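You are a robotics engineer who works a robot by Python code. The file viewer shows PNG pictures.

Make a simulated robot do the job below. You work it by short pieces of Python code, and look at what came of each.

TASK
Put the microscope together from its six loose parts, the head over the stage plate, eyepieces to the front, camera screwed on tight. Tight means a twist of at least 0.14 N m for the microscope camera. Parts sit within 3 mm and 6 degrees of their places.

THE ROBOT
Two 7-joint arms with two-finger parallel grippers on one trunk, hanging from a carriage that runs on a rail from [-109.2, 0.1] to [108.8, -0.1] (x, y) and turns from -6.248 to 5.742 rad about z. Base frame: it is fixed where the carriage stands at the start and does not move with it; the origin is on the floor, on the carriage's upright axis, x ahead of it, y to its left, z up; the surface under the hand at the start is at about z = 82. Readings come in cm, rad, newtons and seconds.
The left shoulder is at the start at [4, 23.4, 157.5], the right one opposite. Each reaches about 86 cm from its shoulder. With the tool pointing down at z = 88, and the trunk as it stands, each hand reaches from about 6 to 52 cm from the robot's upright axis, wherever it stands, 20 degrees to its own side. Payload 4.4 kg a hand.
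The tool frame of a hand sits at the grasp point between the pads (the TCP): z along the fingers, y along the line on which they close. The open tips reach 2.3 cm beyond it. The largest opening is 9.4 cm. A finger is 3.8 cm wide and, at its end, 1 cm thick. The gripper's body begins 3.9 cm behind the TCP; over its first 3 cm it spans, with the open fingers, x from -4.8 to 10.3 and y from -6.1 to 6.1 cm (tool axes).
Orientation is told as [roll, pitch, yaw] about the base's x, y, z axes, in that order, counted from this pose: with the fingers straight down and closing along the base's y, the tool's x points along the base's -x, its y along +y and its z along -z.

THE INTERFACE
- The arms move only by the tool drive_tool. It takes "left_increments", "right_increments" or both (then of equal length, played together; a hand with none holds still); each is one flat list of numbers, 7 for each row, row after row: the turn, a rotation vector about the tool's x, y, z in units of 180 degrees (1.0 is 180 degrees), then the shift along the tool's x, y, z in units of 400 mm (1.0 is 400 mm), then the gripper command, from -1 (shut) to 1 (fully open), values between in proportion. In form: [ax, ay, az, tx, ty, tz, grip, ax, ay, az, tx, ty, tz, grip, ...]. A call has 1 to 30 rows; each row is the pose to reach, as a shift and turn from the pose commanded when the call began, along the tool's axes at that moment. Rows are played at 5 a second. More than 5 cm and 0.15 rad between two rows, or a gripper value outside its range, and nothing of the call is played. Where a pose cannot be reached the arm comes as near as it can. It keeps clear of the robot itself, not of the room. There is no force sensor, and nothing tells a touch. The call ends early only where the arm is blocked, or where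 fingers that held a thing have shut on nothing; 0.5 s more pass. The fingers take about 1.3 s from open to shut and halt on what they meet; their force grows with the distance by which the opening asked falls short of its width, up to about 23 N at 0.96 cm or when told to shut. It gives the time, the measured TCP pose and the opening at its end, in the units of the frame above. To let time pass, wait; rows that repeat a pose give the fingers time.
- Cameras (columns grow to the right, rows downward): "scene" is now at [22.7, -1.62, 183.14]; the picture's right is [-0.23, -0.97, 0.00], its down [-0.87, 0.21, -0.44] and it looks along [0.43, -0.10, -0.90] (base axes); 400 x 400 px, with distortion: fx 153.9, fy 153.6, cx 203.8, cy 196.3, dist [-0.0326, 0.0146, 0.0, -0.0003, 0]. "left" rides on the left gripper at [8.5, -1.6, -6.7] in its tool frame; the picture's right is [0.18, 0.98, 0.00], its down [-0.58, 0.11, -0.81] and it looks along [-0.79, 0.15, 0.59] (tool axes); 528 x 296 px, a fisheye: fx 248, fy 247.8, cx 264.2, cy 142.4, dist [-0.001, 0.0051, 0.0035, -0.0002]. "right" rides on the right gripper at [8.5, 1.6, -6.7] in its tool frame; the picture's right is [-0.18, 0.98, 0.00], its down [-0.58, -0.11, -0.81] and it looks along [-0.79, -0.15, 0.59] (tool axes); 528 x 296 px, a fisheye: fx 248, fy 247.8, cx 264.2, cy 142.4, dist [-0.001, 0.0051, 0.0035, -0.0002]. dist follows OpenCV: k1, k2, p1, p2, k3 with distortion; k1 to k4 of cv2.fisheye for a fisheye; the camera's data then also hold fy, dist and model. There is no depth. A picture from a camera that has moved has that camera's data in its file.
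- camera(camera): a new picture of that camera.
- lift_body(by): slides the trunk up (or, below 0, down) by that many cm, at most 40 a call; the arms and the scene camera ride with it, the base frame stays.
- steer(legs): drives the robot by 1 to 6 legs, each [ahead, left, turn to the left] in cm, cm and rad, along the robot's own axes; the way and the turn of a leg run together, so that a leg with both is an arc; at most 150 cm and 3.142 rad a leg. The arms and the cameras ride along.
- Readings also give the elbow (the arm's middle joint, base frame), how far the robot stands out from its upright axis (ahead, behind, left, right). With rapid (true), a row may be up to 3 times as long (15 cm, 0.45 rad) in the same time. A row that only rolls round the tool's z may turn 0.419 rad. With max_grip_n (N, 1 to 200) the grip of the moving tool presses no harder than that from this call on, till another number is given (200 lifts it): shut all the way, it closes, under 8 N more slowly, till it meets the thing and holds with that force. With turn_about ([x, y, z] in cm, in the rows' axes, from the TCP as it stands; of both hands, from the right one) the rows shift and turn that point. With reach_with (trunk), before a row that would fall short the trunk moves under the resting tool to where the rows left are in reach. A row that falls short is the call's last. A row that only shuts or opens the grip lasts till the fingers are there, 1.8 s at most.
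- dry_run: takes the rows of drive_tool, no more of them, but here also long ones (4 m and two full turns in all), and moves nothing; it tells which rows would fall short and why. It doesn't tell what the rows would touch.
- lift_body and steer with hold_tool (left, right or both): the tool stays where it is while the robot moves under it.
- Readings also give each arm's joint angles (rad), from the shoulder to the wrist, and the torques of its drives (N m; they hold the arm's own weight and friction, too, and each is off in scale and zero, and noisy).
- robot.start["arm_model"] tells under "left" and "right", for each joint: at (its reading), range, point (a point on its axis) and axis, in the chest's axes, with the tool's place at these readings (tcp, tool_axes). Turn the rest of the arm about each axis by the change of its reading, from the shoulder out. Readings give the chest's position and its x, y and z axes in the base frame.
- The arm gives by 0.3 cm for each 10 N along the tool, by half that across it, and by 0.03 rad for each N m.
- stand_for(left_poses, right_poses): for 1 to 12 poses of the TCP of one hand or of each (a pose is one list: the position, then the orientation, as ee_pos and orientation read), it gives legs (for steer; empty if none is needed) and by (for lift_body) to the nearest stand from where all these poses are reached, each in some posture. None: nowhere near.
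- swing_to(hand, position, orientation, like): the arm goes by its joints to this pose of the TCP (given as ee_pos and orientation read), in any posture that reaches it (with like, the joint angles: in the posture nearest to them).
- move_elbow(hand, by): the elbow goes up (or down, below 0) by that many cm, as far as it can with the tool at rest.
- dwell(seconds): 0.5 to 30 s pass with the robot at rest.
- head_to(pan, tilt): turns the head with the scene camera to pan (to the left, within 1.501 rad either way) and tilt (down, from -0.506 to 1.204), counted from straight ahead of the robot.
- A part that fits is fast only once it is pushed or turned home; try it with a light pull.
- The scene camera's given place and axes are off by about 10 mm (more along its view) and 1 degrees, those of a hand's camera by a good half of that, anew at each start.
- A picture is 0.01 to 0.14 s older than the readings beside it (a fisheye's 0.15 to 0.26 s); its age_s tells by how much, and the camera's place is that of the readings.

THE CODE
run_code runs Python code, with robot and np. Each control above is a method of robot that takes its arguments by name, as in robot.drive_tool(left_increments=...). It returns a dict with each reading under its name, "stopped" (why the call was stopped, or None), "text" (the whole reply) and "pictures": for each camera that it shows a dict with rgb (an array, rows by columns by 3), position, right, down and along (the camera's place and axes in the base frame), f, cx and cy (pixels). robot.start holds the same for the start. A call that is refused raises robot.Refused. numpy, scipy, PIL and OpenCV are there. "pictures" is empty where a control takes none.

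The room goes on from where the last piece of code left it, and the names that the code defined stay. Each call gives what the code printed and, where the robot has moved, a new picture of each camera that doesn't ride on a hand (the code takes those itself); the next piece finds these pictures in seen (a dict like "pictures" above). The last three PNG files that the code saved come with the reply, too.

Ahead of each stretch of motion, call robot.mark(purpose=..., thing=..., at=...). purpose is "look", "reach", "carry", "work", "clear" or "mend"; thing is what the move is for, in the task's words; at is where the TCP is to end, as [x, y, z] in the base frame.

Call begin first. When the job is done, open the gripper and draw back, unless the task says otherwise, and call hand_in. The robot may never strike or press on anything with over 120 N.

Request:
begin()

```text
The code runs in /workdir/runs/start0.
clock: 0.0
left_ee_pos: [50.34, 6.65, 114.11]
left_orientation: [0.0, -0.001, -0.001]
left_width: 9.42
left_joint angles: [0.52, 0.133, -0.71, 1.466, 0.435, -1.782, 0.698]
left_joint torques: [17.09, -1.96, 4.26, 3.56, 0.24, -0.02, 0.34]
left_elbow: [24.38, 26.38, 126.24]
right_ee_pos: [39.87, -29.49, 116.52]
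right_orientation: [0.0, 0.002, -0.001]
right_width: 9.38
right_joint angles: [0.059, 0.264, -0.037, 1.974, 0.295, -2.009, 0.148]
right_joint torques: [9.76, 3.58, 2.0, 6.41, -0.07, -0.04, 0.01]
right_elbow: [8.95, -33.14, 121.57]
trunk travel left (down, up): [-71.2, 5.8]
robot x, y, heading: [0.04, -0.19, -0.001]
stands out: [55.7, 9.4, 34.1, 39.4]
chest position: [-0.02, 0.04, 157.35]
chest axes: [[1.0, 0.0, 0.0], [0.0, 1.0, 0.0], [0.0, 0.0, 1.0]]
head pan, tilt: [-0.237, 1.112]
at 0 s; pictures: scene
```

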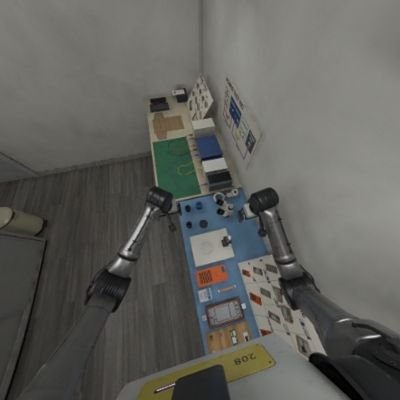

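```python
import cv2, json
from PIL import Image
print(robot.start.keys())
print(robot.start['text'])
print(robot.start['arm_model'])
P={}
for c in ['scene','left','right']:
    r=robot.camera(camera=c)
    p=r['pictures'][c]; P[c]=p
    print(c,{k:v for k,v in p.items() if k!='rgb'})
    im=Image.fromarray(p['rgb']); s=3 if c=='scene' else 2
    im.resize((im.width*s,im.height*s),Image.LANCZOS).save(c+'.png')
print(r['text'])
```

```text
dict_keys(['stopped', 'text', 'clock', 'left_ee_pos', 'left_orientation', 'left_width', 'left_joint angles', 'left_joint torques', 'left_elbow', 'right_ee_pos', 'right_orientation', 'right_width', 'right_joint angles', 'right_joint torques', 'right_elbow', 'trunk travel left (down, up)', 'robot x, y, heading', 'stands out', 'chest position', 'chest axes', 'head pan, tilt', 'pictures', 'arm_model'])
clock: 0.0
left_ee_pos: [50.34, 6.65, 114.11]
left_orientation: [0.0, -0.001, -0.001]
left_width: 9.42
left_joint angles: [0.52, 0.133, -0.71, 1.466, 0.435, -1.782, 0.698]
left_joint torques: [17.09, -1.96, 4.26, 3.56, 0.24, -0.02, 0.34]
left_elbow: [24.38, 26.38, 126.24]
right_ee_pos: [39.87, -29.49, 116.52]
right_orientation: [0.0, 0.002, -0.001]
right_width: 9.38
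right_joint angles: [0.059, 0.264, -0.037, 1.974, 0.295, -2.009, 0.148]
right_joint torques: [9.76, 3.58, 2.0, 6.41, -0.07, -0.04, 0.01]
right_elbow: [8.95, -33.14, 121.57]
trunk travel left (down, up): [-71.2, 5.8]
robot x, y, heading: [0.04, -0.19, -0.001]
stands out: [55.7, 9.4, 34.1, 39.4]
chest position: [-0.02, 0.04, 157.35]
chest axes: [[1.0, 0.0, 0.0], [0.0, 1.0, 0.0], [0.0, 0.0, 1.0]]
head pan, tilt: [-0.237, 1.112]
{'left': {'at': [0.51941, 0.13334, -0.71017, 1.46643, 0.43406, -1.78233, 0.69883], 'range': [[-1.15192, 2.96706], [-0.40143, 2.56563], [-2.56563, 2.56563], [0.03491, 2.51327], [-2.86234, 2.86234], [-2.00713, 2.00713], [-3.00197, 3.00197]], 'point': [[4.0, 16.14, 0.0], [4.0, 23.44, 0.0], [9.53, 24.93, -9.66], [24.62, 26.39, -31.28], [33.72, 20.47, -31.87], [50.29, 6.55, -27.22], [50.29, 6.55, -32.72]], 'axis': [[0.0, -1.0, 0.0], [0.8681, 0.0, 0.4964], [-0.492, -0.1329, 0.8604], [-0.5159, -0.7515, -0.4111], [-0.7487, 0.6288, -0.2099], [-0.6431, -0.7658, 0.0], [0.0001, 0.0, 1.0]], 'slides': [False, False, False, False, False, False, False], 'tcp': [50.29, 6.55, -43.42], 'tool_axes': [[-1.0, -0.0002, 0.0001], [-0.0002, 1.0, 0.0], [-0.0001, 0.0, -1.0]]}, 'right': {'at': [0.06004, 0.26407, -0.03613, 1.97414, 0.29409, -2.00922, 0.14923], 'range': [[-1.15192, 2.96706], [-0.40143, 2.56563], [-2.56563, 2.56563], [0.03491, 2.51327], [-2.86234, 2.86234], [-2.00713, 2.00713], [-3.00197, 3.00197]], 'point': [[4.0, -16.14, 0.0], [4.0, -23.43, 0.0], [4.65, -26.37, -10.82], [9.29, -33.1, -35.93], [20.01, -32.41, -34.21], [39.82, -29.43, -24.81], [39.82, -29.43, -30.31]], 'axis': [[0.0, -1.0, 0.0], [-0.9982, 0.0, -0.06], [0.0579, -0.261, -0.9636], [0.0205, -0.9647, 0.2625], [0.8953, 0.1345, 0.4246], [0.1486, -0.9889, 0.0], [0.0001, 0.0, -1.0]], 'slides': [False, False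, False, False, False, False, False], 'tcp': [39.82, -29.43, -41.01], 'tool_axes': [[-1.0, 0.0001, -0.0001], [0.0001, 1.0, 0.0], [0.0001, 0.0, -1.0]]}}
scene {'position': array([ 22.7 ,  -1.62, 183.14]), 'right': array([-0.2345, -0.9721,  0.    ]), 'down': array([-0.8713,  0.2102, -0.4434]), 'along': array([ 0.4311, -0.104 , -0.8963]), 'f': 153.9, 'cx': 203.8, 'cy': 196.3, 'fy': 153.6, 'dist': array([-0.0326,  0.0146,  0.    , -0.0003,  0.    ]), 'model': 'radial', 'age_s': 0.039}
left {'position': array([ 41.77,   5.04, 120.79]), 'right': array([-0.1845,  0.9829, -0.0011]), 'down': array([0.5802, 0.1099, 0.807 ]), 'along': array([ 0.7933,  0.1482, -0.5905]), 'f': 248.0, 'cx': 264.2, 'cy': 142.4, 'fy': 247.8, 'dist': array([-0.001 ,  0.0051,  0.0035, -0.0002]), 'model': 'fisheye', 'age_s': 0.179}
right {'position': array([ 31.31, -27.71, 123.19]), 'right': array([1.858e-01, 9.826e-01, 4.000e-04]), 'down': array([ 0.5808, -0.1101,  0.8065]), 'along': array([ 0.7925, -0.1496, -0.5912]), 'f': 248.0, 'cx': 264.2, 'cy': 142.4, 'fy': 247.8, 'dist': array([-0.001 ,  0.0051,  0.0035, -0.0002]), 'model': 'fisheye', 'age_s': 0.249}
taken
at 0 s; pictures: scene.png, left.png, right.png
```

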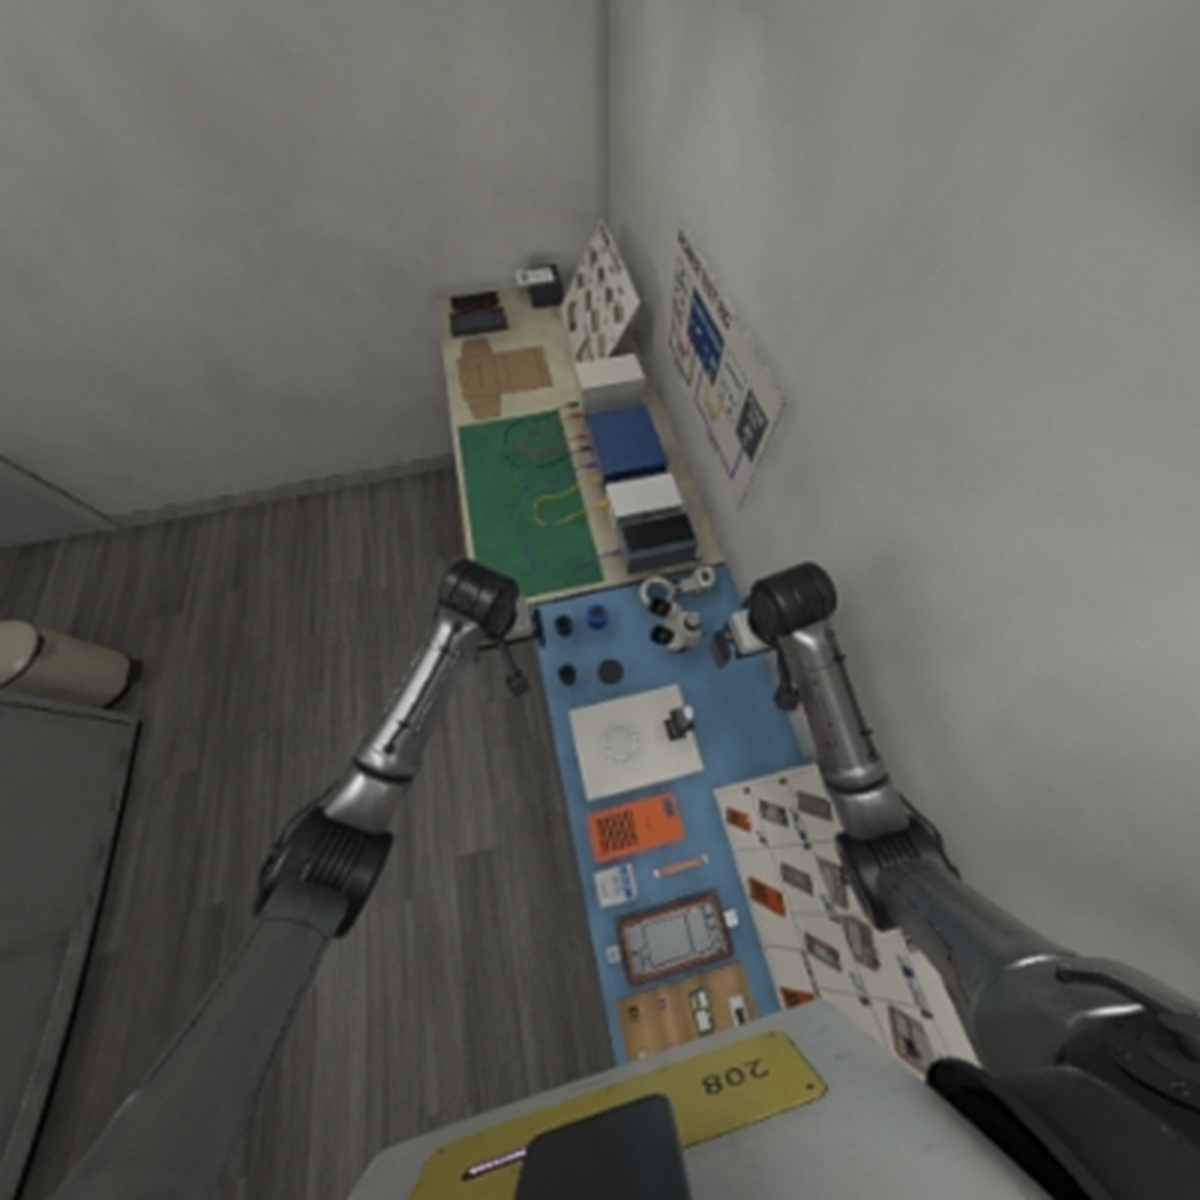

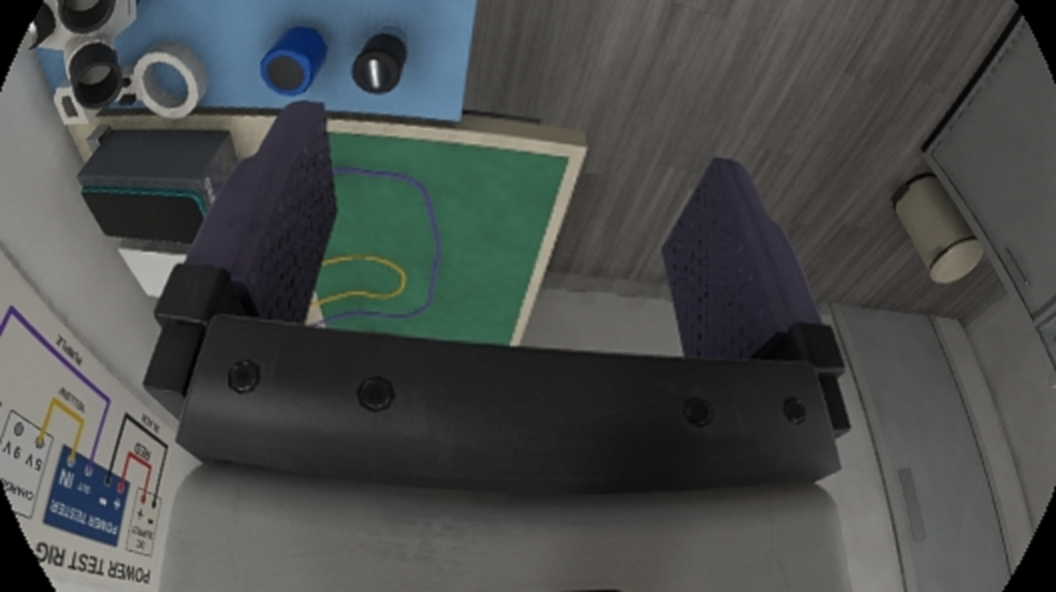

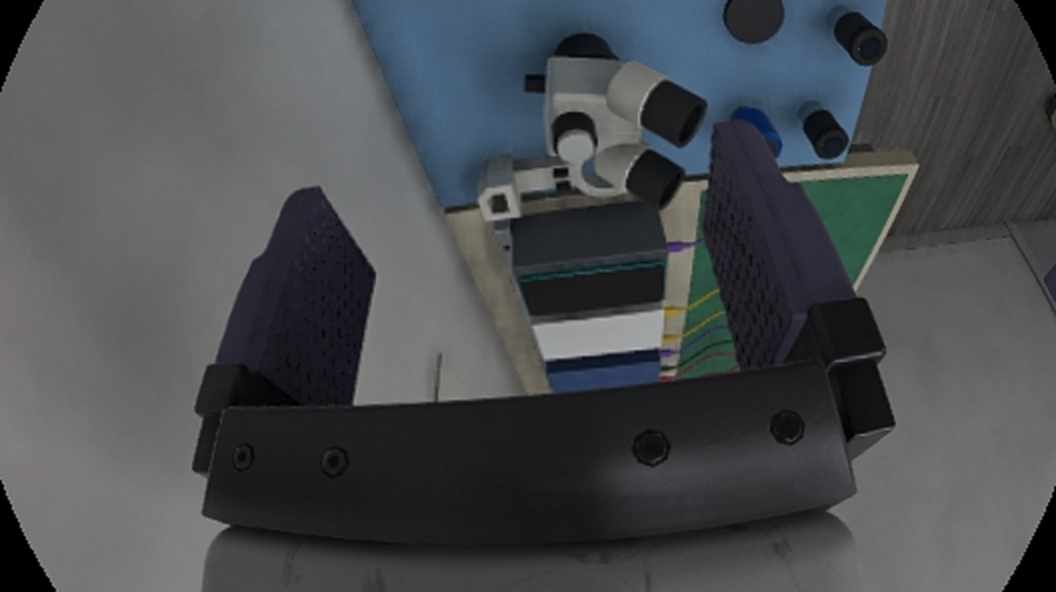

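```python
def grab(c,n=6):
    ps=[robot.camera(camera=c)['pictures'][c] for i in range(n)]
    p=dict(ps[-1]); p['rgb']=np.mean([q['rgb'].astype(float) for q in ps],0)
    return p
def crop(p,box,s,name,gain=1.0,gamma=1.0,grid=None):
    a=np.clip(p['rgb']*gain,0,255); a=(255*(a/255)**gamma).astype(np.uint8)
    x0,y0,x1,y1=box
    a=a[y0:y1,x0:x1]
    a=cv2.resize(a,None,fx=s,fy=s,interpolation=cv2.INTER_CUBIC)
    a=np.ascontiguousarray(a)
    if grid:
        for x in range((x0//grid+1)*grid,x1,grid):
            X=int((x-x0+0.5)*s); cv2.line(a,(X,0),(X,8),(255,255,0),1); cv2.putText(a,str(x),(X-12,22),0,0.4,(255,255,0),1)
        for y in range((y0//grid+1)*grid,y1,grid):
            Y=int((y-y0+0.5)*s); cv2.line(a,(0,Y),(8,Y),(255,255,0),1); cv2.putText(a,str(y),(10,Y+4),0,0.4,(255,255,0),1)
    if name: Image.fromarray(a).save(name)
    return a
S0=grab('scene',8); L0=grab('left'); R0=grab('right')
crop(S0,(170,180,260,275),12,'a.png',gain=1.4,grid=10)
crop(L0,(0,0,250,110),5,'b.png',gain=1.4,grid=20)
crop(R0,(220,0,460,130),5,'c.png',gain=1.4,grid=20)
print(robot.camera(camera='scene')['text'])
```

```text
taken
at 0 s; pictures: a.png, b.png, c.png
```

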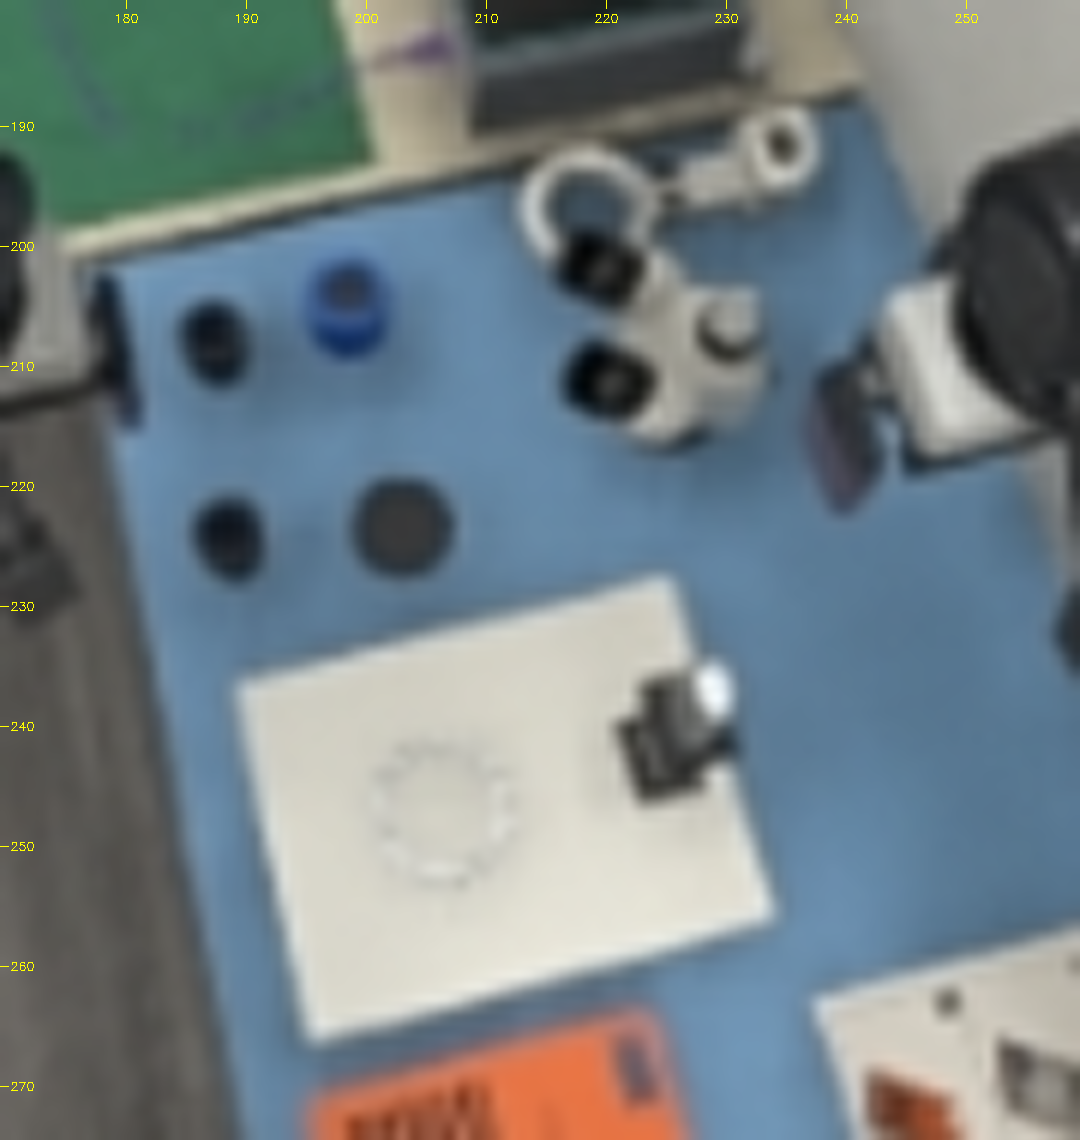

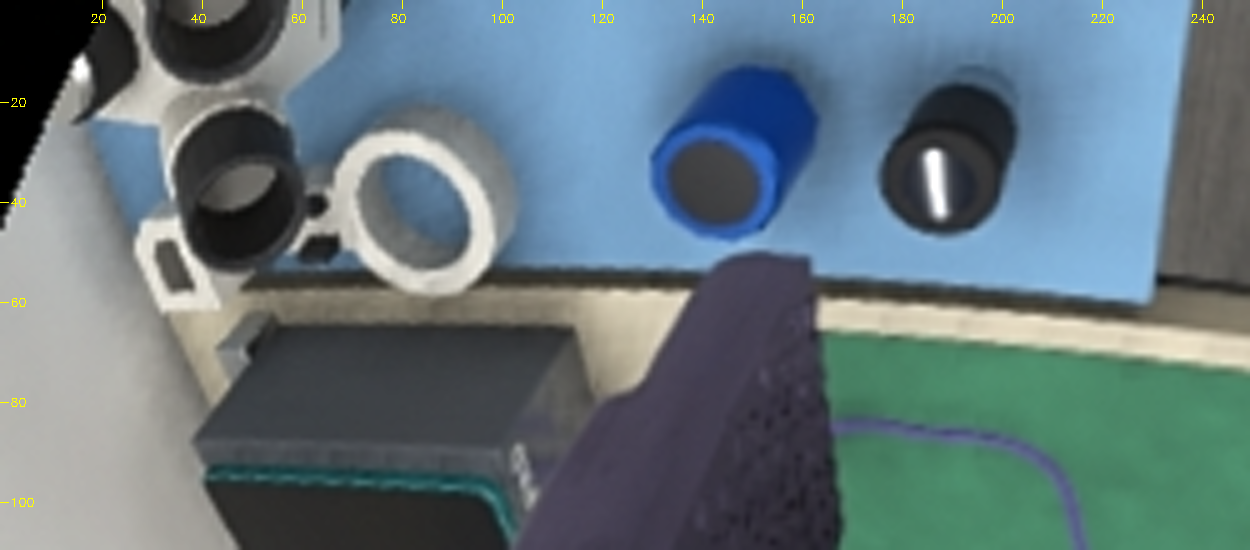

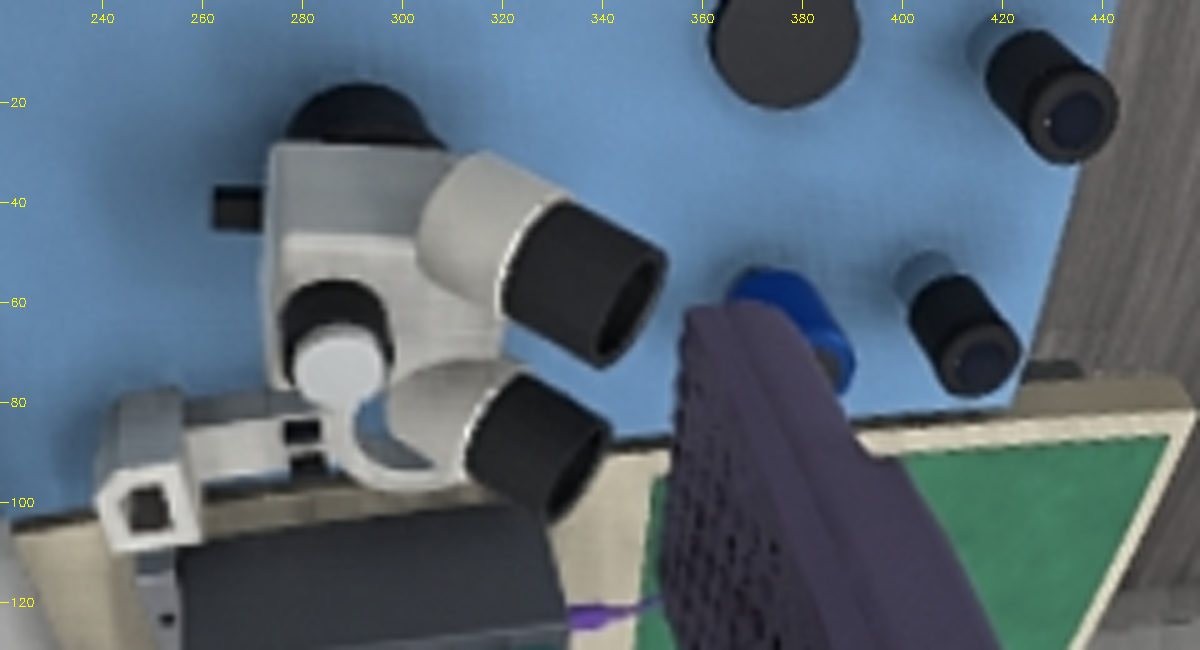

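```python
from scipy.spatial.transform import Rotation as Ro
from scipy.optimize import least_squares
np.set_printoptions(precision=3,suppress=True,linewidth=160)
def Kof(p): return np.array([[p['f'],0,p['cx']],[0,p['fy'],p['cy']],[0,0,1.]])
def Rof(p):
    M=np.array([p['right'],p['down'],p['along']]).T
    u,s,vt=np.linalg.svd(M); return u@vt
def ray(p,uv):
    uv=np.array(uv,float).reshape(-1,1,2)
    if p['model']=='fisheye':
        x=(uv[:,0,0]-p['cx'])/p['f']; y=(uv[:,0,1]-p['cy'])/p['fy']
        td=np.hypot(x,y); t=td.copy(); k=p['dist']
        for i in range(30): t=td/(1+k[0]*t**2+k[1]*t**4+k[2]*t**6+k[3]*t**8)
        s=np.sin(t)/np.maximum(td,1e-9)
        d=np.stack([x*s,y*s,np.cos(t)],1)
    else:
        n=cv2.undistortPointsIter(uv,Kof(p),np.array(p['dist']),None,None,(3,100,1e-9))[:,0]
        d=np.c_[n,np.ones(len(n))]; d/=np.linalg.norm(d,axis=1)[:,None]
    d=d@Rof(p).T
    return d[0] if len(d)==1 else d
def proj(p,X):
    X=np.array(X,float); one=X.ndim==1; X=X.reshape(-1,3)
    c=(X-p['position'])@Rof(p)
    k=p['dist']
    if p['model']=='fisheye':
        r=np.hypot(c[:,0],c[:,1]); t=np.arctan2(r,c[:,2]); td=t*(1+k[0]*t**2+k[1]*t**4+k[2]*t**6+k[3]*t**8)
        s=td/np.maximum(r,1e-9); x=c[:,0]*s; y=c[:,1]*s
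    else:
        x=c[:,0]/c[:,2]; y=c[:,1]/c[:,2]; r2=x*x+y*y; g=1+k[0]*r2+k[1]*r2**2+k[4]*r2**3
        x,y=x*g+2*k[2]*x*y+k[3]*(r2+2*x*x), y*g+k[2]*(r2+2*y*y)+2*k[3]*x*y
    o=np.stack([x*p['f']+p['cx'],y*p['fy']+p['cy']],1)
    return o[0] if one else o
def onz(p,uv,z):
    d=ray(p,uv); o=p['position']
    if d.ndim==1: return o+d*(z-o[2])/d[2]
    return o+d*((z-o[2])/d[:,2])[:,None]
def tri(obs):
    A=np.zeros((3,3)); b=np.zeros(3)
    for p,uv in obs:
        d=ray(p,uv); M=np.eye(3)-np.outer(d,d); A+=M; b+=M@p['position']
    X=np.linalg.solve(A,b)
    X=least_squares(lambda X:np.concatenate([proj(p,X)-np.array(uv) for p,uv in obs]),X).x
    return X,[np.round(proj(p,X)-np.array(uv),1).tolist() for p,uv in obs]
def cp(box,s,x,y): return (box[0]+x/s-0.5,box[1]+y/s-0.5)
a=lambda x,y:(S0,cp((170,180),12,x,y)); b=lambda x,y:(L0,cp((0,0),5,x,y)); c=lambda x,y:(R0,cp((220,0),5,x,y))
print('eyeA top',tri([b(942,182),c(980,360)]),tri([a(212,335),b(942,182),c(980,360)]))
print('mat corner',tri([b(1152,302),c(1012,405)]))
print('sleeve top',tri([b(173,265),c(148,508)]),tri([a(783,145),b(173,265),c(148,508)]))
print('cam top',tri([a(350,287),b(713,182)]))
print('port top',tri([a(735,320),c(338,367)]))
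print('eyeB top',tri([a(228,535),c(1073,117)]))
print('tube far',tri([b(240,210),c(578,470)]))
for n,q in dict(plate=(403,527),b1=(237,685),b2=(670,577),b3=(775,915),b4=(312,1043),rec=(442,812),post=(713,692),foot=(660,760)).items():
    print(n,onz(*a(*q),82),onz(*a(*q),84),onz(*a(*q),110))
print(onz(*c(785,35),82.5))
```

```text
eyeA top (array([61.537, -3.07 , 87.548]), [[0.1, -0.3], [-0.1, 0.4]]) (array([61.658, -2.947, 87.466]), [[4.9, 1.1], [1.0, 0.1], [0.1, 0.6]])
mat corner (array([69.433,  3.608, 81.686]), [[0.1, -0.3], [-0.1, 0.4]])
sleeve top (array([ 65.448, -37.275,  87.085]), [[0.2, -0.7], [-0.0, 0.8]]) (array([ 65.564, -37.174,  87.05 ]), [[3.8, 1.6], [0.8, -0.4], [0.6, 1.0]])
cam top (array([60.005, -9.   , 91.149]), [[2.7, 3.3], [0.4, 0.9]])
port top (array([ 56.81 , -28.629,  90.407]), [[0.9, -1.1], [0.3, -0.3]])
eyeB top (array([52.782,  1.621, 83.131]), [[-0.0, 0.4], [-0.1, 0.1]])
tube far (array([ 57.203, -21.843,  96.388]), [[0.1, -0.4], [-0.0, 0.5]])
plate [51.567 -8.087 82.   ] [50.996 -7.959 84.   ] [ 43.575  -6.297 110.   ]
b1 [45.09   2.711 82.   ] [44.647  2.625 84.   ] [ 38.892   1.512 110.   ]
b2 [ 45.286 -21.852  82.   ] [ 44.84  -21.452  84.   ] [ 39.033 -16.251 110.   ]
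b3 [ 26.999 -21.927  82.   ] [ 26.914 -21.525  84.   ] [ 25.809 -16.305 110.   ]
b4 [26.702  2.542 82.   ] [26.623  2.459 84.   ] [ 25.594   1.39  110.   ]
rec [36.039 -6.488 82.   ] [35.776 -6.392 84.   ] [ 32.346  -5.14  110.   ]
post [ 38.66 -22.26  82.  ] [ 38.345 -21.852  84.   ] [ 34.242 -16.546 110.   ]
foot [ 35.894 -18.426  82.   ] [ 35.633 -18.093  84.   ] [ 32.242 -13.773 110.   ]
[ 49.706 -11.031  82.5  ]
at 0 s; pictures: none, as the robot has not moved
```

```python
AM=robot.start['arm_model']
def fk(h,q,all=False):
    m=AM[h]; R=np.eye(3); t=np.zeros(3); pts=[]; axs=[]
    for i in range(7):
        p=np.array(m['point'][i]); ax=np.array(m['axis'][i]); ax=ax/np.linalg.norm(ax)
        pts.append(R@p+t); axs.append(R@ax)
        Ri=Ro.from_rotvec(ax*(q[i]-m['at'][i])).as_matrix()
        t=R@(p-Ri@p)+t; R=R@Ri
    T=R@np.array(m['tcp'])+t; A=R@np.array(m['tool_axes']).T
    return (T,A,np.array(pts),np.array(axs)) if all else (T,A)
R_0=np.diag([-1.,1,-1])
def ori2R(o): return Ro.from_euler('xyz',o).as_matrix()@R_0
def R2ori(R): return Ro.from_matrix(R@R_0.T).as_euler('xyz')
def adj(p,x):
    q=dict(p); R=Rof(p)@Ro.from_rotvec(x[:3]).as_matrix()
    q['position']=p['position']+Rof(p)@x[3:]; q['right'],q['down'],q['along']=R.T; return q
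# rough correction of the scene camera
pts=[((212,335),[b(942,182),c(980,360)]),((783,145),[b(173,265),c(148,508)]),((350,287),[b(713,182)]),((735,320),[c(338,367)]),((228,535),[c(1073,117)]),((403,527),[c(785,35)])]
def f(x):
    S=adj(S0,x[:6]); r=[x[:3]/0.02*0.3,x[3:6]/1*0.3]
    for i,(s,o) in enumerate(pts):
        X=x[6+3*i:9+3*i]; r.append(proj(S,X)-a(*s)[1])
        for p,uv in o: r.append(proj(p,X)-uv)
    return np.concatenate(r)
x=least_squares(f,np.r_[np.zeros(6),np.tile([55,-15,87.],len(pts))]).x
print(x[:6]); print(x[6:].reshape(-1,3)); S0c=adj(S0,x[:6])
for n,q,z in [('b1',(237,685),84),('b2',(670,577),84),('b3',(775,915),84),('b4',(312,1043),84),('rec',(442,812),84),('post',(713,692),100),('post',(713,692),110),('foot',(660,760),85),('matback',(860,95),82)]:
    print(n,onz(S0c,a(*q)[1],z))
def ortho(p,z,xr,yr,s):
    xs=np.arange(xr[0],xr[1],1/s); ys=np.arange(yr[1],yr[0],-1/s)
    X,Y=np.meshgrid(xs,ys); uv=proj(p,np.c_[X.ravel(),Y.ravel(),np.full(X.size,z)]).reshape(*X.shape,2).astype(np.float32)
    im=cv2.remap(np.clip(p['rgb']*1.3,0,255).astype(np.uint8),uv[...,0],uv[...,1],cv2.INTER_CUBIC)
    st=5 if xr[1]-xr[0]>25 else 1
    for x in range(int(np.ceil(xr[0]/st))*st,int(xr[1]),st):
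        X=int((x-xr[0])*s); cv2.line(im,(X,0),(X,8),(255,255,0)); cv2.putText(im,str(x),(X-8,20),0,0.4,(255,255,0))
    for y in range(int(np.ceil(yr[0]/st))*st,int(yr[1]),st):
        Y=int((yr[1]-y)*s); cv2.line(im,(0,Y),(8,Y),(255,255,0)); cv2.putText(im,str(y),(10,Y+4),0,0.4,(255,255,0))
    return im
Image.fromarray(ortho(S0c,82,(-10,100),(-65,20),10)).save('a.png')
crop(L0,(0,0,528,296),3,'b.png',gain=1.6,gamma=0.7,grid=20);crop(R0,(0,0,528,296),3,'c.png',gain=1.6,gamma=0.7,grid=20)
```

```text
[-0.009  0.023  0.002  0.852  0.122  1.584]
[[ 61.532  -3.066  87.551]
 [ 65.446 -37.286  87.083]
 [ 62.485 -11.082  86.869]
 [ 52.531 -28.515  95.964]
 [ 50.415  -1.551  87.476]
 [ 49.88  -10.881  82.13 ]]
b1 [43.319 -0.285 84.   ]
b2 [ 43.318 -24.005  84.   ]
b3 [ 25.658 -23.923  84.   ]
b4 [25.632 -0.235 84.   ]
rec [34.541 -9.051 84.   ]
post [ 34.657 -20.781 100.   ]
post [ 33.239 -18.553 110.   ]
foot [ 34.176 -20.417  85.   ]
matback [ 69.839 -45.192  82.   ]
at 0 s; pictures: a.png, b.png, c.png
```

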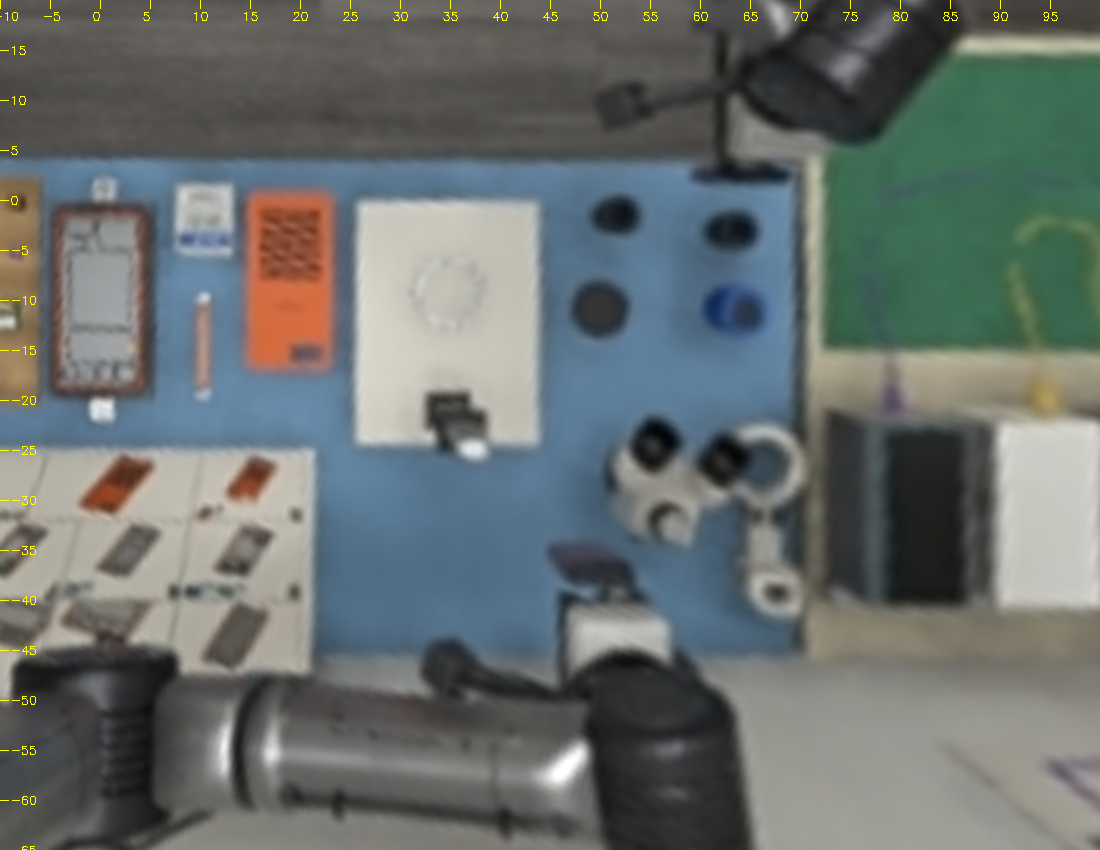

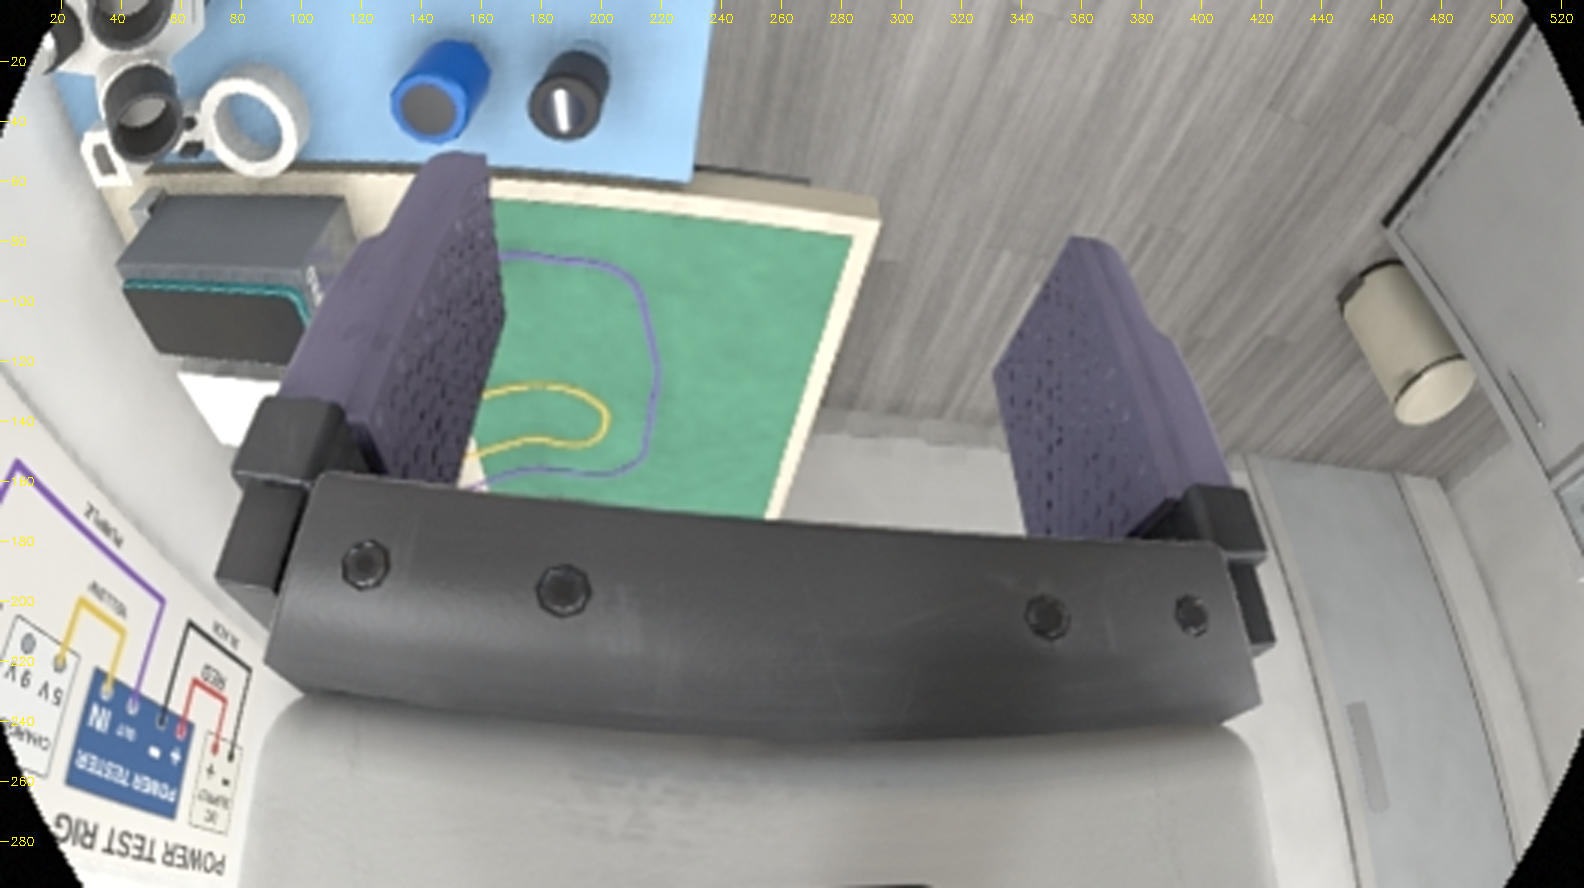

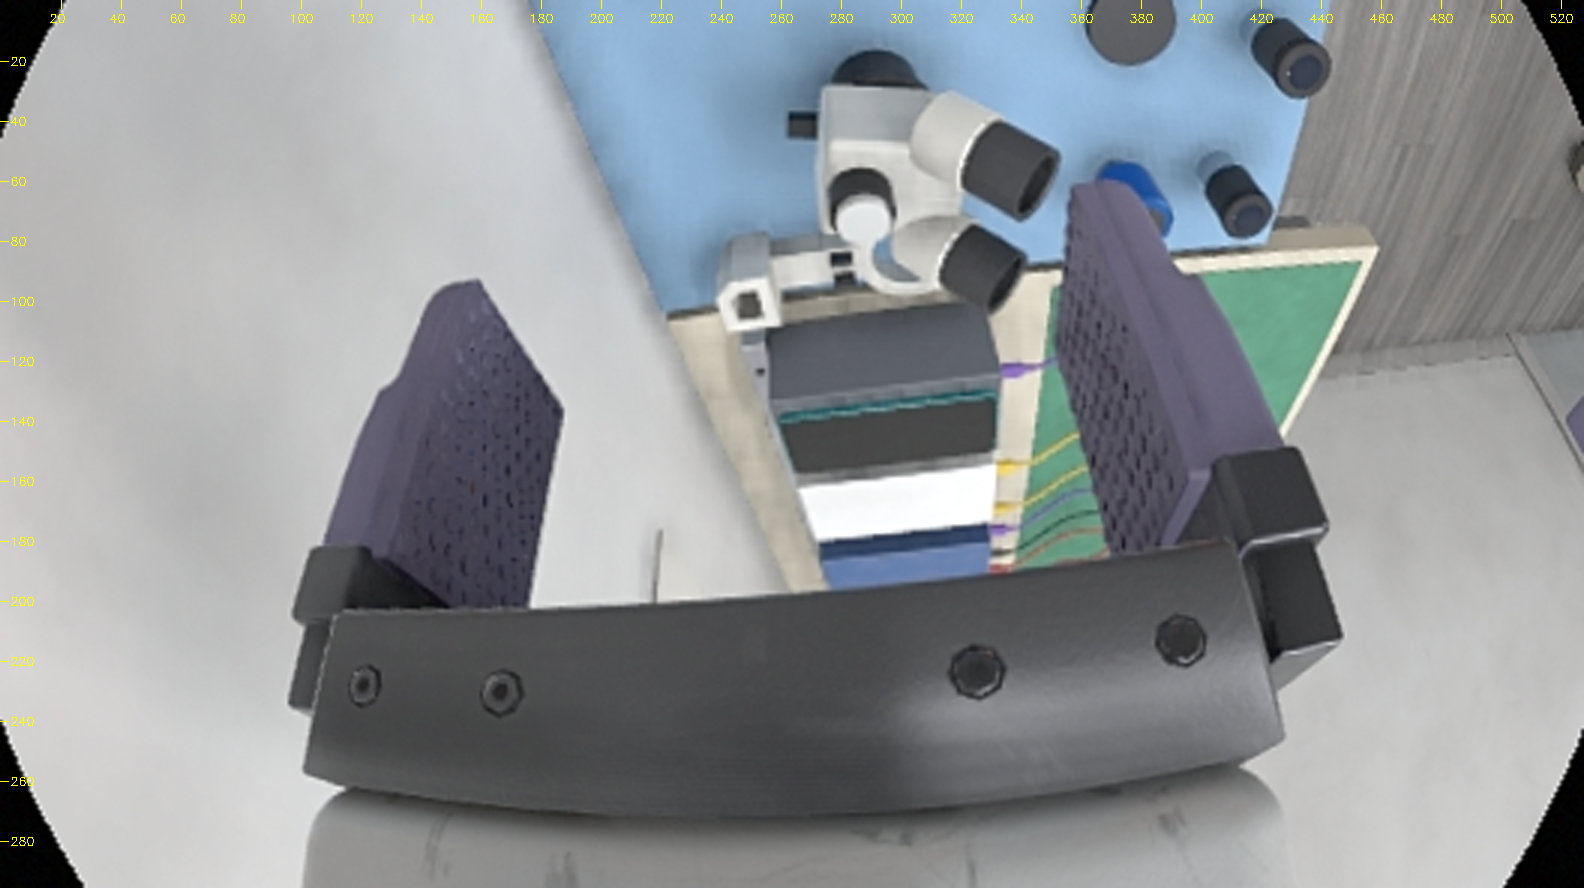

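```python
def Rz(t): return Ro.from_euler('z',t).as_matrix()
def Rx(t): return Ro.from_euler('x',t).as_matrix()
def Ry(t): return Ro.from_euler('y',t).as_matrix()
D=np.pi/180
def down(yaw): return Rz(yaw*D)@R_0
def ik(h,pos,R,chest,hd,q0,w=0.02,margin=0.12):
    C=Rz(hd); p=C.T@(np.array(pos)-chest); Rr=C.T@R
    rg=np.array(AM[h]['range']); lo=rg[:,0]+margin; hi=rg[:,1]-margin
    q=np.clip(np.array(q0,float),lo,hi)
    for it in range(80):
        T,A,pts,axs=fk(h,q,True)
        e=np.r_[(p-T)/30,Ro.from_matrix(Rr@A.T).as_rotvec()]
        if np.linalg.norm(e)<1e-3: break
        J=np.r_[np.cross(axs,T-pts).T/30,axs.T]
        e2=e*min(1,0.4/np.linalg.norm(e))
        free=np.ones(7)
        for k in range(3):
            Jf=J*free; dq=Jf.T@np.linalg.solve(Jf@Jf.T+1e-3*np.eye(6),e2)
            bad=((q<=lo+1e-6)&(dq<0))|((q>=hi-1e-6)&(dq>0))
            if not bad.any(): break
            free[bad]=0
        q=np.clip(q+dq,lo,hi)
    return q,np.linalg.norm(e),C@pts[3]+chest
F=down(-90)
poses={'plate':((50,-11,84.5),F),'plateP':((34.5,-9,86.5),F),'br':((65.4,-32,85),F),'brA':((34.5,-16,106),F),'head':((52.5,-27,93),F),'headA':((34.5,-9,113),F),'eyeA':((61.5,-3,87),F),'eyeB':((50.4,-1.5,87),F),'ins1':((31,1,115),Rx(-35*D)@F),'ins2':((38,-2,111),Rx(-35*D)@F),'cam':((34.5,-11,114),F)}
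import time; t0=time.time()
for h in ['left']:
  for hd in [0,-30,-45,-60,-90]:
    for xc in [0,10,20,30,40,50]:
        ch=np.array([xc,0,153.])
        out=[]
        for n,(p,R) in poses.items():
            q,e,el=ik(h,p,R,ch,hd*D,AM[h]['at'])
            if e>0.01: out.append(n)
        print(h,hd,xc,out)
print(time.time()-t0)
print(robot.stand_for(left_poses=[list(p)+list(R2ori(R)) for p,R in poses.values()]))
```

```text
left 0 0 ['plate', 'br', 'head', 'eyeA', 'eyeB']
left 0 10 ['plate', 'br', 'head', 'eyeA']
left 0 20 ['br', 'head', 'ins1']
left 0 30 ['br', 'head', 'ins1']
left 0 40 ['br', 'head', 'ins1', 'cam']
left 0 50 ['br', 'head', 'headA', 'cam']
left -30 0 ['br', 'head', 'eyeA', 'ins1']
left -30 10 ['br', 'ins1']
left -30 20 ['br', 'ins1', 'ins2']
left -30 30 ['br', 'ins1']
left -30 40 ['br']
left -30 50 ['br', 'head', 'headA', 'cam']
left -45 0 ['br', 'ins1']
left -45 10 ['br', 'ins1', 'ins2']
left -45 20 ['br', 'ins1', 'ins2']
left -45 30 ['br', 'ins1']
left -45 40 []
left -45 50 ['headA', 'cam']
left -60 0 ['br', 'ins1']
left -60 10 ['br', 'headA', 'ins1', 'ins2', 'cam']
left -60 20 ['headA', 'ins1', 'ins2', 'cam']
left -60 30 []
left -60 40 []
left -60 50 ['headA', 'cam']
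left -90 0 ['br', 'headA', 'ins1', 'cam']
left -90 10 ['headA', 'ins1', 'ins2', 'cam']
left -90 20 ['headA', 'ins1', 'ins2', 'cam']
left -90 30 ['headA', 'cam']
left -90 40 []
left -90 50 []
2.0955352783203125
{'stopped': None, 'text': 'legs: [[-14.94, 0.01, 0.0], [0.0, 0.0, -1.571]]\nby: -40.0', 'legs': [[-14.94, 0.01, 0.0], [0.0, 0.0, -1.571]], 'by': -40.0, 'pictures': {}}
at 0 s; pictures: scene
```

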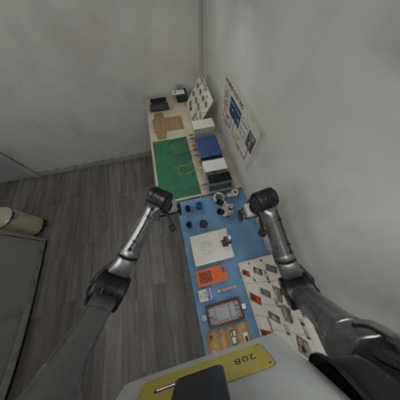

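```python
st=robot.start
def rowfor(p0,R0_,p,R,g):
    return list(Ro.from_matrix(R0_.T@R).as_rotvec()/np.pi)+list(R0_.T@(np.array(p)-p0)/40)+[g]
def emu(p,R,xc,hd,zc):
    C=Rz(hd*D); return C.T@(np.array(p)-[xc,0,zc])+[0,0,157.35],C.T@R
p0=np.array(st['left_ee_pos']); Rs=ori2R(st['left_orientation'])
t0=time.time()
for xc,hd,zc in [(30,-60,153),(45,-90,153),(25,-30,150)]:
    print('==',xc,hd,zc)
    for n,(p,R) in poses.items():
        pp,RR=emu(p,R,xc,hd,zc)
        r=robot.dry_run(left_increments=rowfor(p0,Rs,pp,RR,1))
        print(n,pp,r['text'][:300])
print(time.time()-t0, r.keys())
```

```text
== 30 -60 153
plate [19.526 11.821 88.85 ] every row is in reach
plateP [10.044 -0.603 90.85 ] every row is in reach
br [45.413 14.657 89.35 ] every row is in reach
brA [ 16.106  -4.103 110.35 ] every row is in reach
head [34.633  5.986 97.35 ] every row is in reach
headA [ 10.044  -0.603 117.35 ] every row is in reach
eyeA [18.348 25.78  91.35 ] every row is in reach
eyeB [11.499 16.917 91.35 ] every row is in reach
ins1 [ -0.366   1.366 119.35 ] every row is in reach
ins2 [  5.732   5.928 115.35 ] every row is in reach
cam [ 11.776  -1.603 118.35 ] every row is in reach
== 45 -90 153
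plate [11.    5.   88.85] every row is in reach
plateP [  9.   -10.5   90.85] every row is in reach
br [32.   20.4  89.35] every row is in reach
brA [ 16.   -10.5  110.35] every row is in reach
head [27.    7.5  97.35] every row is in reach
headA [  9.   -10.5  117.35] every row is in reach
eyeA [ 3.   16.5  91.35] every row is in reach
eyeB [ 1.5   5.4  91.35] every row is in reach
ins1 [ -1.   -14.   119.35] every row is in reach
ins2 [  2.    -7.   115.35] every row is in reach
cam [ 11.   -10.5  118.35] every row is in reach
== 25 -30 150
plate [27.151  2.974 91.85 ] every row is in reach
plateP [12.727 -3.044 93.85 ] every row is in reach
br [50.987 -7.513 92.35 ] left hand would fall short: row 1 (row 1: the arm is stretched; short by 5.5 cm and 0.227 rad; the last pose is in reach with the trunk moved by -20.0 cm; with reach_with the robot looks for a place from which the rows are in reach)
brA [ 16.227  -9.106 113.35 ] every row is in reach
head [ 37.316  -9.633 100.35 ] every row is in reach
headA [ 12.727  -3.044 120.35 ] every row is in reach
eyeA [33.11  15.652 94.35 ] every row is in reach
eyeB [22.747 11.401 94.35 ] every row is in reach
ins1 [  4.696   3.866 122.35 ] left hand would fall short: row 1 (row 1: joint 4 at its end (1 is at the shoulder); short by 12.7 cm and 0.332 rad; the last pose is in reach with the trunk moved by 5.0 cm; with reach_with the robot looks for a place from which the rows are in reach)
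ins2 [ 12.258   4.768 118.35 ] every row is in reach
cam [ 13.727  -4.776 121.35 ] every row is in reach
2.1718759536743164 dict_keys(['stopped', 'text', 'every row is in reach', 'pictures'])
at 0 s; pictures: scene
```

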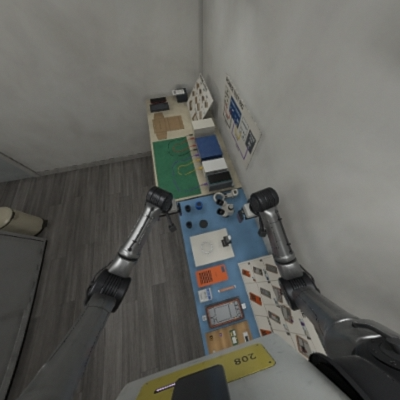

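```python
from scipy.spatial.transform import Slerp
from scipy.interpolate import PchipInterpolator
ST=dict(robot.start)
def upd(r,quiet=False):
    ST.update({k:v for k,v in r.items() if k not in('pictures',)})
    if not quiet: print(r['text'])
    elif r['stopped']: print('STOPPED',r['stopped'])
    return r
def cur(h): return np.array(ST[h+'_ee_pos'],float),ori2R(ST[h+'_orientation'])
GR={'left':1.0,'right':1.0}
def gw(w): return float(np.clip(w/9.4*2-1,-1,1))
def plan(h,wps,v=3.5,w=0.13,n=None,rad=3.0,ease=True):
    """wps: list of (pos,R,grip). corners rounded by rad cm; gives list of (pos,R,grip)"""
    p0,R0_=cur(h); W=[(p0,R0_,GR[h])]
    for p,R,g in wps: W.append((np.array(p,float),W[-1][1] if R is None else R,W[-1][2] if g is None else g))
    Pp=np.array([x[0] for x in W]); RR=Ro.from_matrix([x[1] for x in W]); G=np.array([x[2] for x in W])
    seg=np.maximum(np.maximum(np.linalg.norm(np.diff(Pp,axis=0),axis=1)/v,(RR[:-1].inv()*RR[1:]).magnitude()/w),1e-3)
    s=np.r_[0,np.cumsum(seg)]; T=s[-1]
    if n is None: n=max(2,int(np.ceil(T+(1.5 if ease else 0))))
    wt=np.ones(n)
    if ease and n>=5: wt[0]=wt[-1]=0.45; wt[1]=wt[-2]=0.85
    elif ease and n>=3: wt[0]=wt[-1]=0.6
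    t=np.minimum(np.cumsum(wt)/wt.sum()*T,T)
    lin=lambda t:np.array([np.interp(t,s,Pp[:,k]) for k in range(3)])
    out=[]; sl=Slerp(s,RR)
    for ti in t:
        p=lin(ti)
        for j in range(1,len(s)-1):
            d=min(rad/v,seg[j-1]/2,seg[j]/2)
            if abs(ti-s[j])<d:
                u=(ti-s[j]+d)/(2*d); p=(1-u)**2*lin(s[j]-d)+2*u*(1-u)*Pp[j]+u*u*lin(s[j]+d)
        out.append((p,sl(ti).as_matrix(),float(np.interp(ti,s,G))))
    return out
def rows(h,path):
    p0,R0_=cur(h); return [float(x) for p,R,g in path for x in rowfor(p0,R0_,p,R,g)]
def short(h):
    print(h,'t',ST['clock'],'pos',ST[h+'_ee_pos'],'ori',ST[h+'_orientation'],'w',ST[h+'_width'],'\n   q',ST[h+'_joint angles'],'tau',ST[h+'_joint torques'],'elbow',ST[h+'_elbow'],'chest',ST['chest position'])
def play(left=None,right=None,dry=False,**kw):
    k={}
    if left is not None: k['left_increments']=rows('left',left)
    if right is not None: k['right_increments']=rows('right',right)
    if dry:
        r=robot.dry_run(**k); print('dry',len(left or right),r['text']); return r
    r=upd(robot.drive_tool(**k,**kw),True)
    ex=[l for l in r['text'].split('\n') if l.split(':')[0] not in robot.start]
    if ex: print('MSG',ex)
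    for h,pa in(('left',left),('right',right)):
        if pa is not None: GR[h]=pa[-1][2]; short(h)
    return r
# nominal mounts
def nominal(h):
    sg=-1 if h=='left' else 1; p=P[h]; t,R=np.array(robot.start[h+'_ee_pos']),ori2R(robot.start[h+'_orientation'])
    return R.T@(p['position']-t),R.T@Rof(p)
NOM={h:nominal(h) for h in('left','right')}; print(NOM)
def camat(h,t,R):
    q=dict(P[h]); q['position']=np.array(t)+R@NOM[h][0]; q['right'],q['down'],q['along']=(R@NOM[h][1]).T; q['hand']=h; return q
g3=lambda L:np.array([cp((0,0),3,*x) for x in L])
GF={'left':g3([(366,564),(564,590),(1048,617),(1192,615),(487,154),(507,314),(1070,237),(993,375)]),
    'right':g3([(364,685),(501,693),(977,671),(1181,640),(479,279),(564,411),(1072,187),(1055,347)])}
def gpts(g):
    xs,y1,y2,zs,zs2,fx,fy,fz=g
    return np.array([[xs,-y1,zs],[xs,-y2,zs2],[xs,y2,zs2],[xs,y1,zs],[fx,-fy,fz],[-fx,-fy,fz],[fx,fy,fz],[-fx,fy,fz]])
SIG=np.array([.007,.007,.007,.4,.4,.6]); G0=np.array([3,3.7,2,-4.5,-4.5,1.9,4.7,2.3]); GS=np.array([9,9,9,9,9,.1,.03,.05])
def gres(cl,cr,g):
    r=[cl/SIG,cr/SIG,(g-G0)/GS]
    for h,c_ in(('left',cl),('right',cr)):
        r.append((proj(adj(camat(h,[0,0,0],np.eye(3)),c_),gpts(g))-GF[h]).ravel()/0.6)
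    return np.concatenate(r)
o=least_squares(lambda x:gres(x[:6],x[6:12],x[12:]),np.r_[np.zeros(12),G0]); print(o.x,o.fun[20:]*0.6); print(np.sqrt(np.diag(np.linalg.inv(o.jac.T@o.jac))))
CAL={'left':o.x[:6],'right':o.x[6:12]}; GG=o.x[12:]
L0['hand']='left';R0['hand']='right'
def C(p): return adj(p,CAL[p['hand']])
for n,l,r_ in [('eyeA',(942,182),(980,360)),('mat',(1152,302),(1012,405)),('sleeve',(173,265),(148,508)),('tube',(240,210),(578,470))]:
    print(n,tri([(C(L0),b(*l)[1]),(C(R0),c(*r_)[1])]))
print(proj(C(camat('left',(49,-2,103),F)),[(34.5,-9,84),(34.5,-21,100),(50,-11,82),(52.5,-27,92),(65,-30,84),(62.5,-11,86)]))
play(left=plan('left',[((49,-2,103),F,None)]),dry=True)
```

```text
{'left': (array([ 8.562, -1.619, -6.689]), array([[ 0.185, -0.581, -0.793],
       [ 0.983,  0.11 ,  0.149],
       [ 0.001, -0.806,  0.591]])), 'right': (array([ 8.575,  1.771, -6.653]), array([[-0.185, -0.579, -0.794],
       [ 0.983, -0.11 , -0.149],
       [-0.001, -0.808,  0.59 ]]))}
[-0.002  0.009  0.009  0.216  0.512  0.123  0.     0.008  0.007 -0.048 -0.104  0.25   2.608  3.853  2.115 -4.695 -4.698  1.796  4.705  2.304] [ 0.03  -0.397  0.034 -0.135 -0.011  0.269 -0.217  0.355  0.167 -0.148 -0.237  0.879  0.459 -0.014 -0.003 -0.72  -0.077  0.063 -0.109 -0.204 -0.049  0.075
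  0.085  0.062  0.155  0.281  0.246 -0.42  -0.095 -0.036  0.051  0.158]
[0.005 0.004 0.002 0.044 0.072 0.088 0.005 0.004 0.002 0.051 0.071 0.087 0.101 0.066 0.038 0.078 0.078 0.02  0.029 0.049]
eyeA (array([62.14, -2.43, 87.23]), [[0.2, -0.7], [-0.2, 1.0]])
mat (array([70.157,  4.442, 81.34 ]), [[0.2, -0.6], [-0.2, 0.8]])
sleeve (array([ 66.122, -37.03 ,  86.405]), [[0.2, -1.0], [-0.0, 1.1]])
tube (array([ 57.73 , -21.537,  96.019]), [[0.2, -1.0], [-0.1, 1.1]])
[[132.533  31.867]
 [112.339 195.738]
 [254.497  46.882]
 [253.187 176.559]
 [316.102 151.714]
 [349.729  81.416]]
dry 14 every row is in reach
at 0 s; pictures: scene
```

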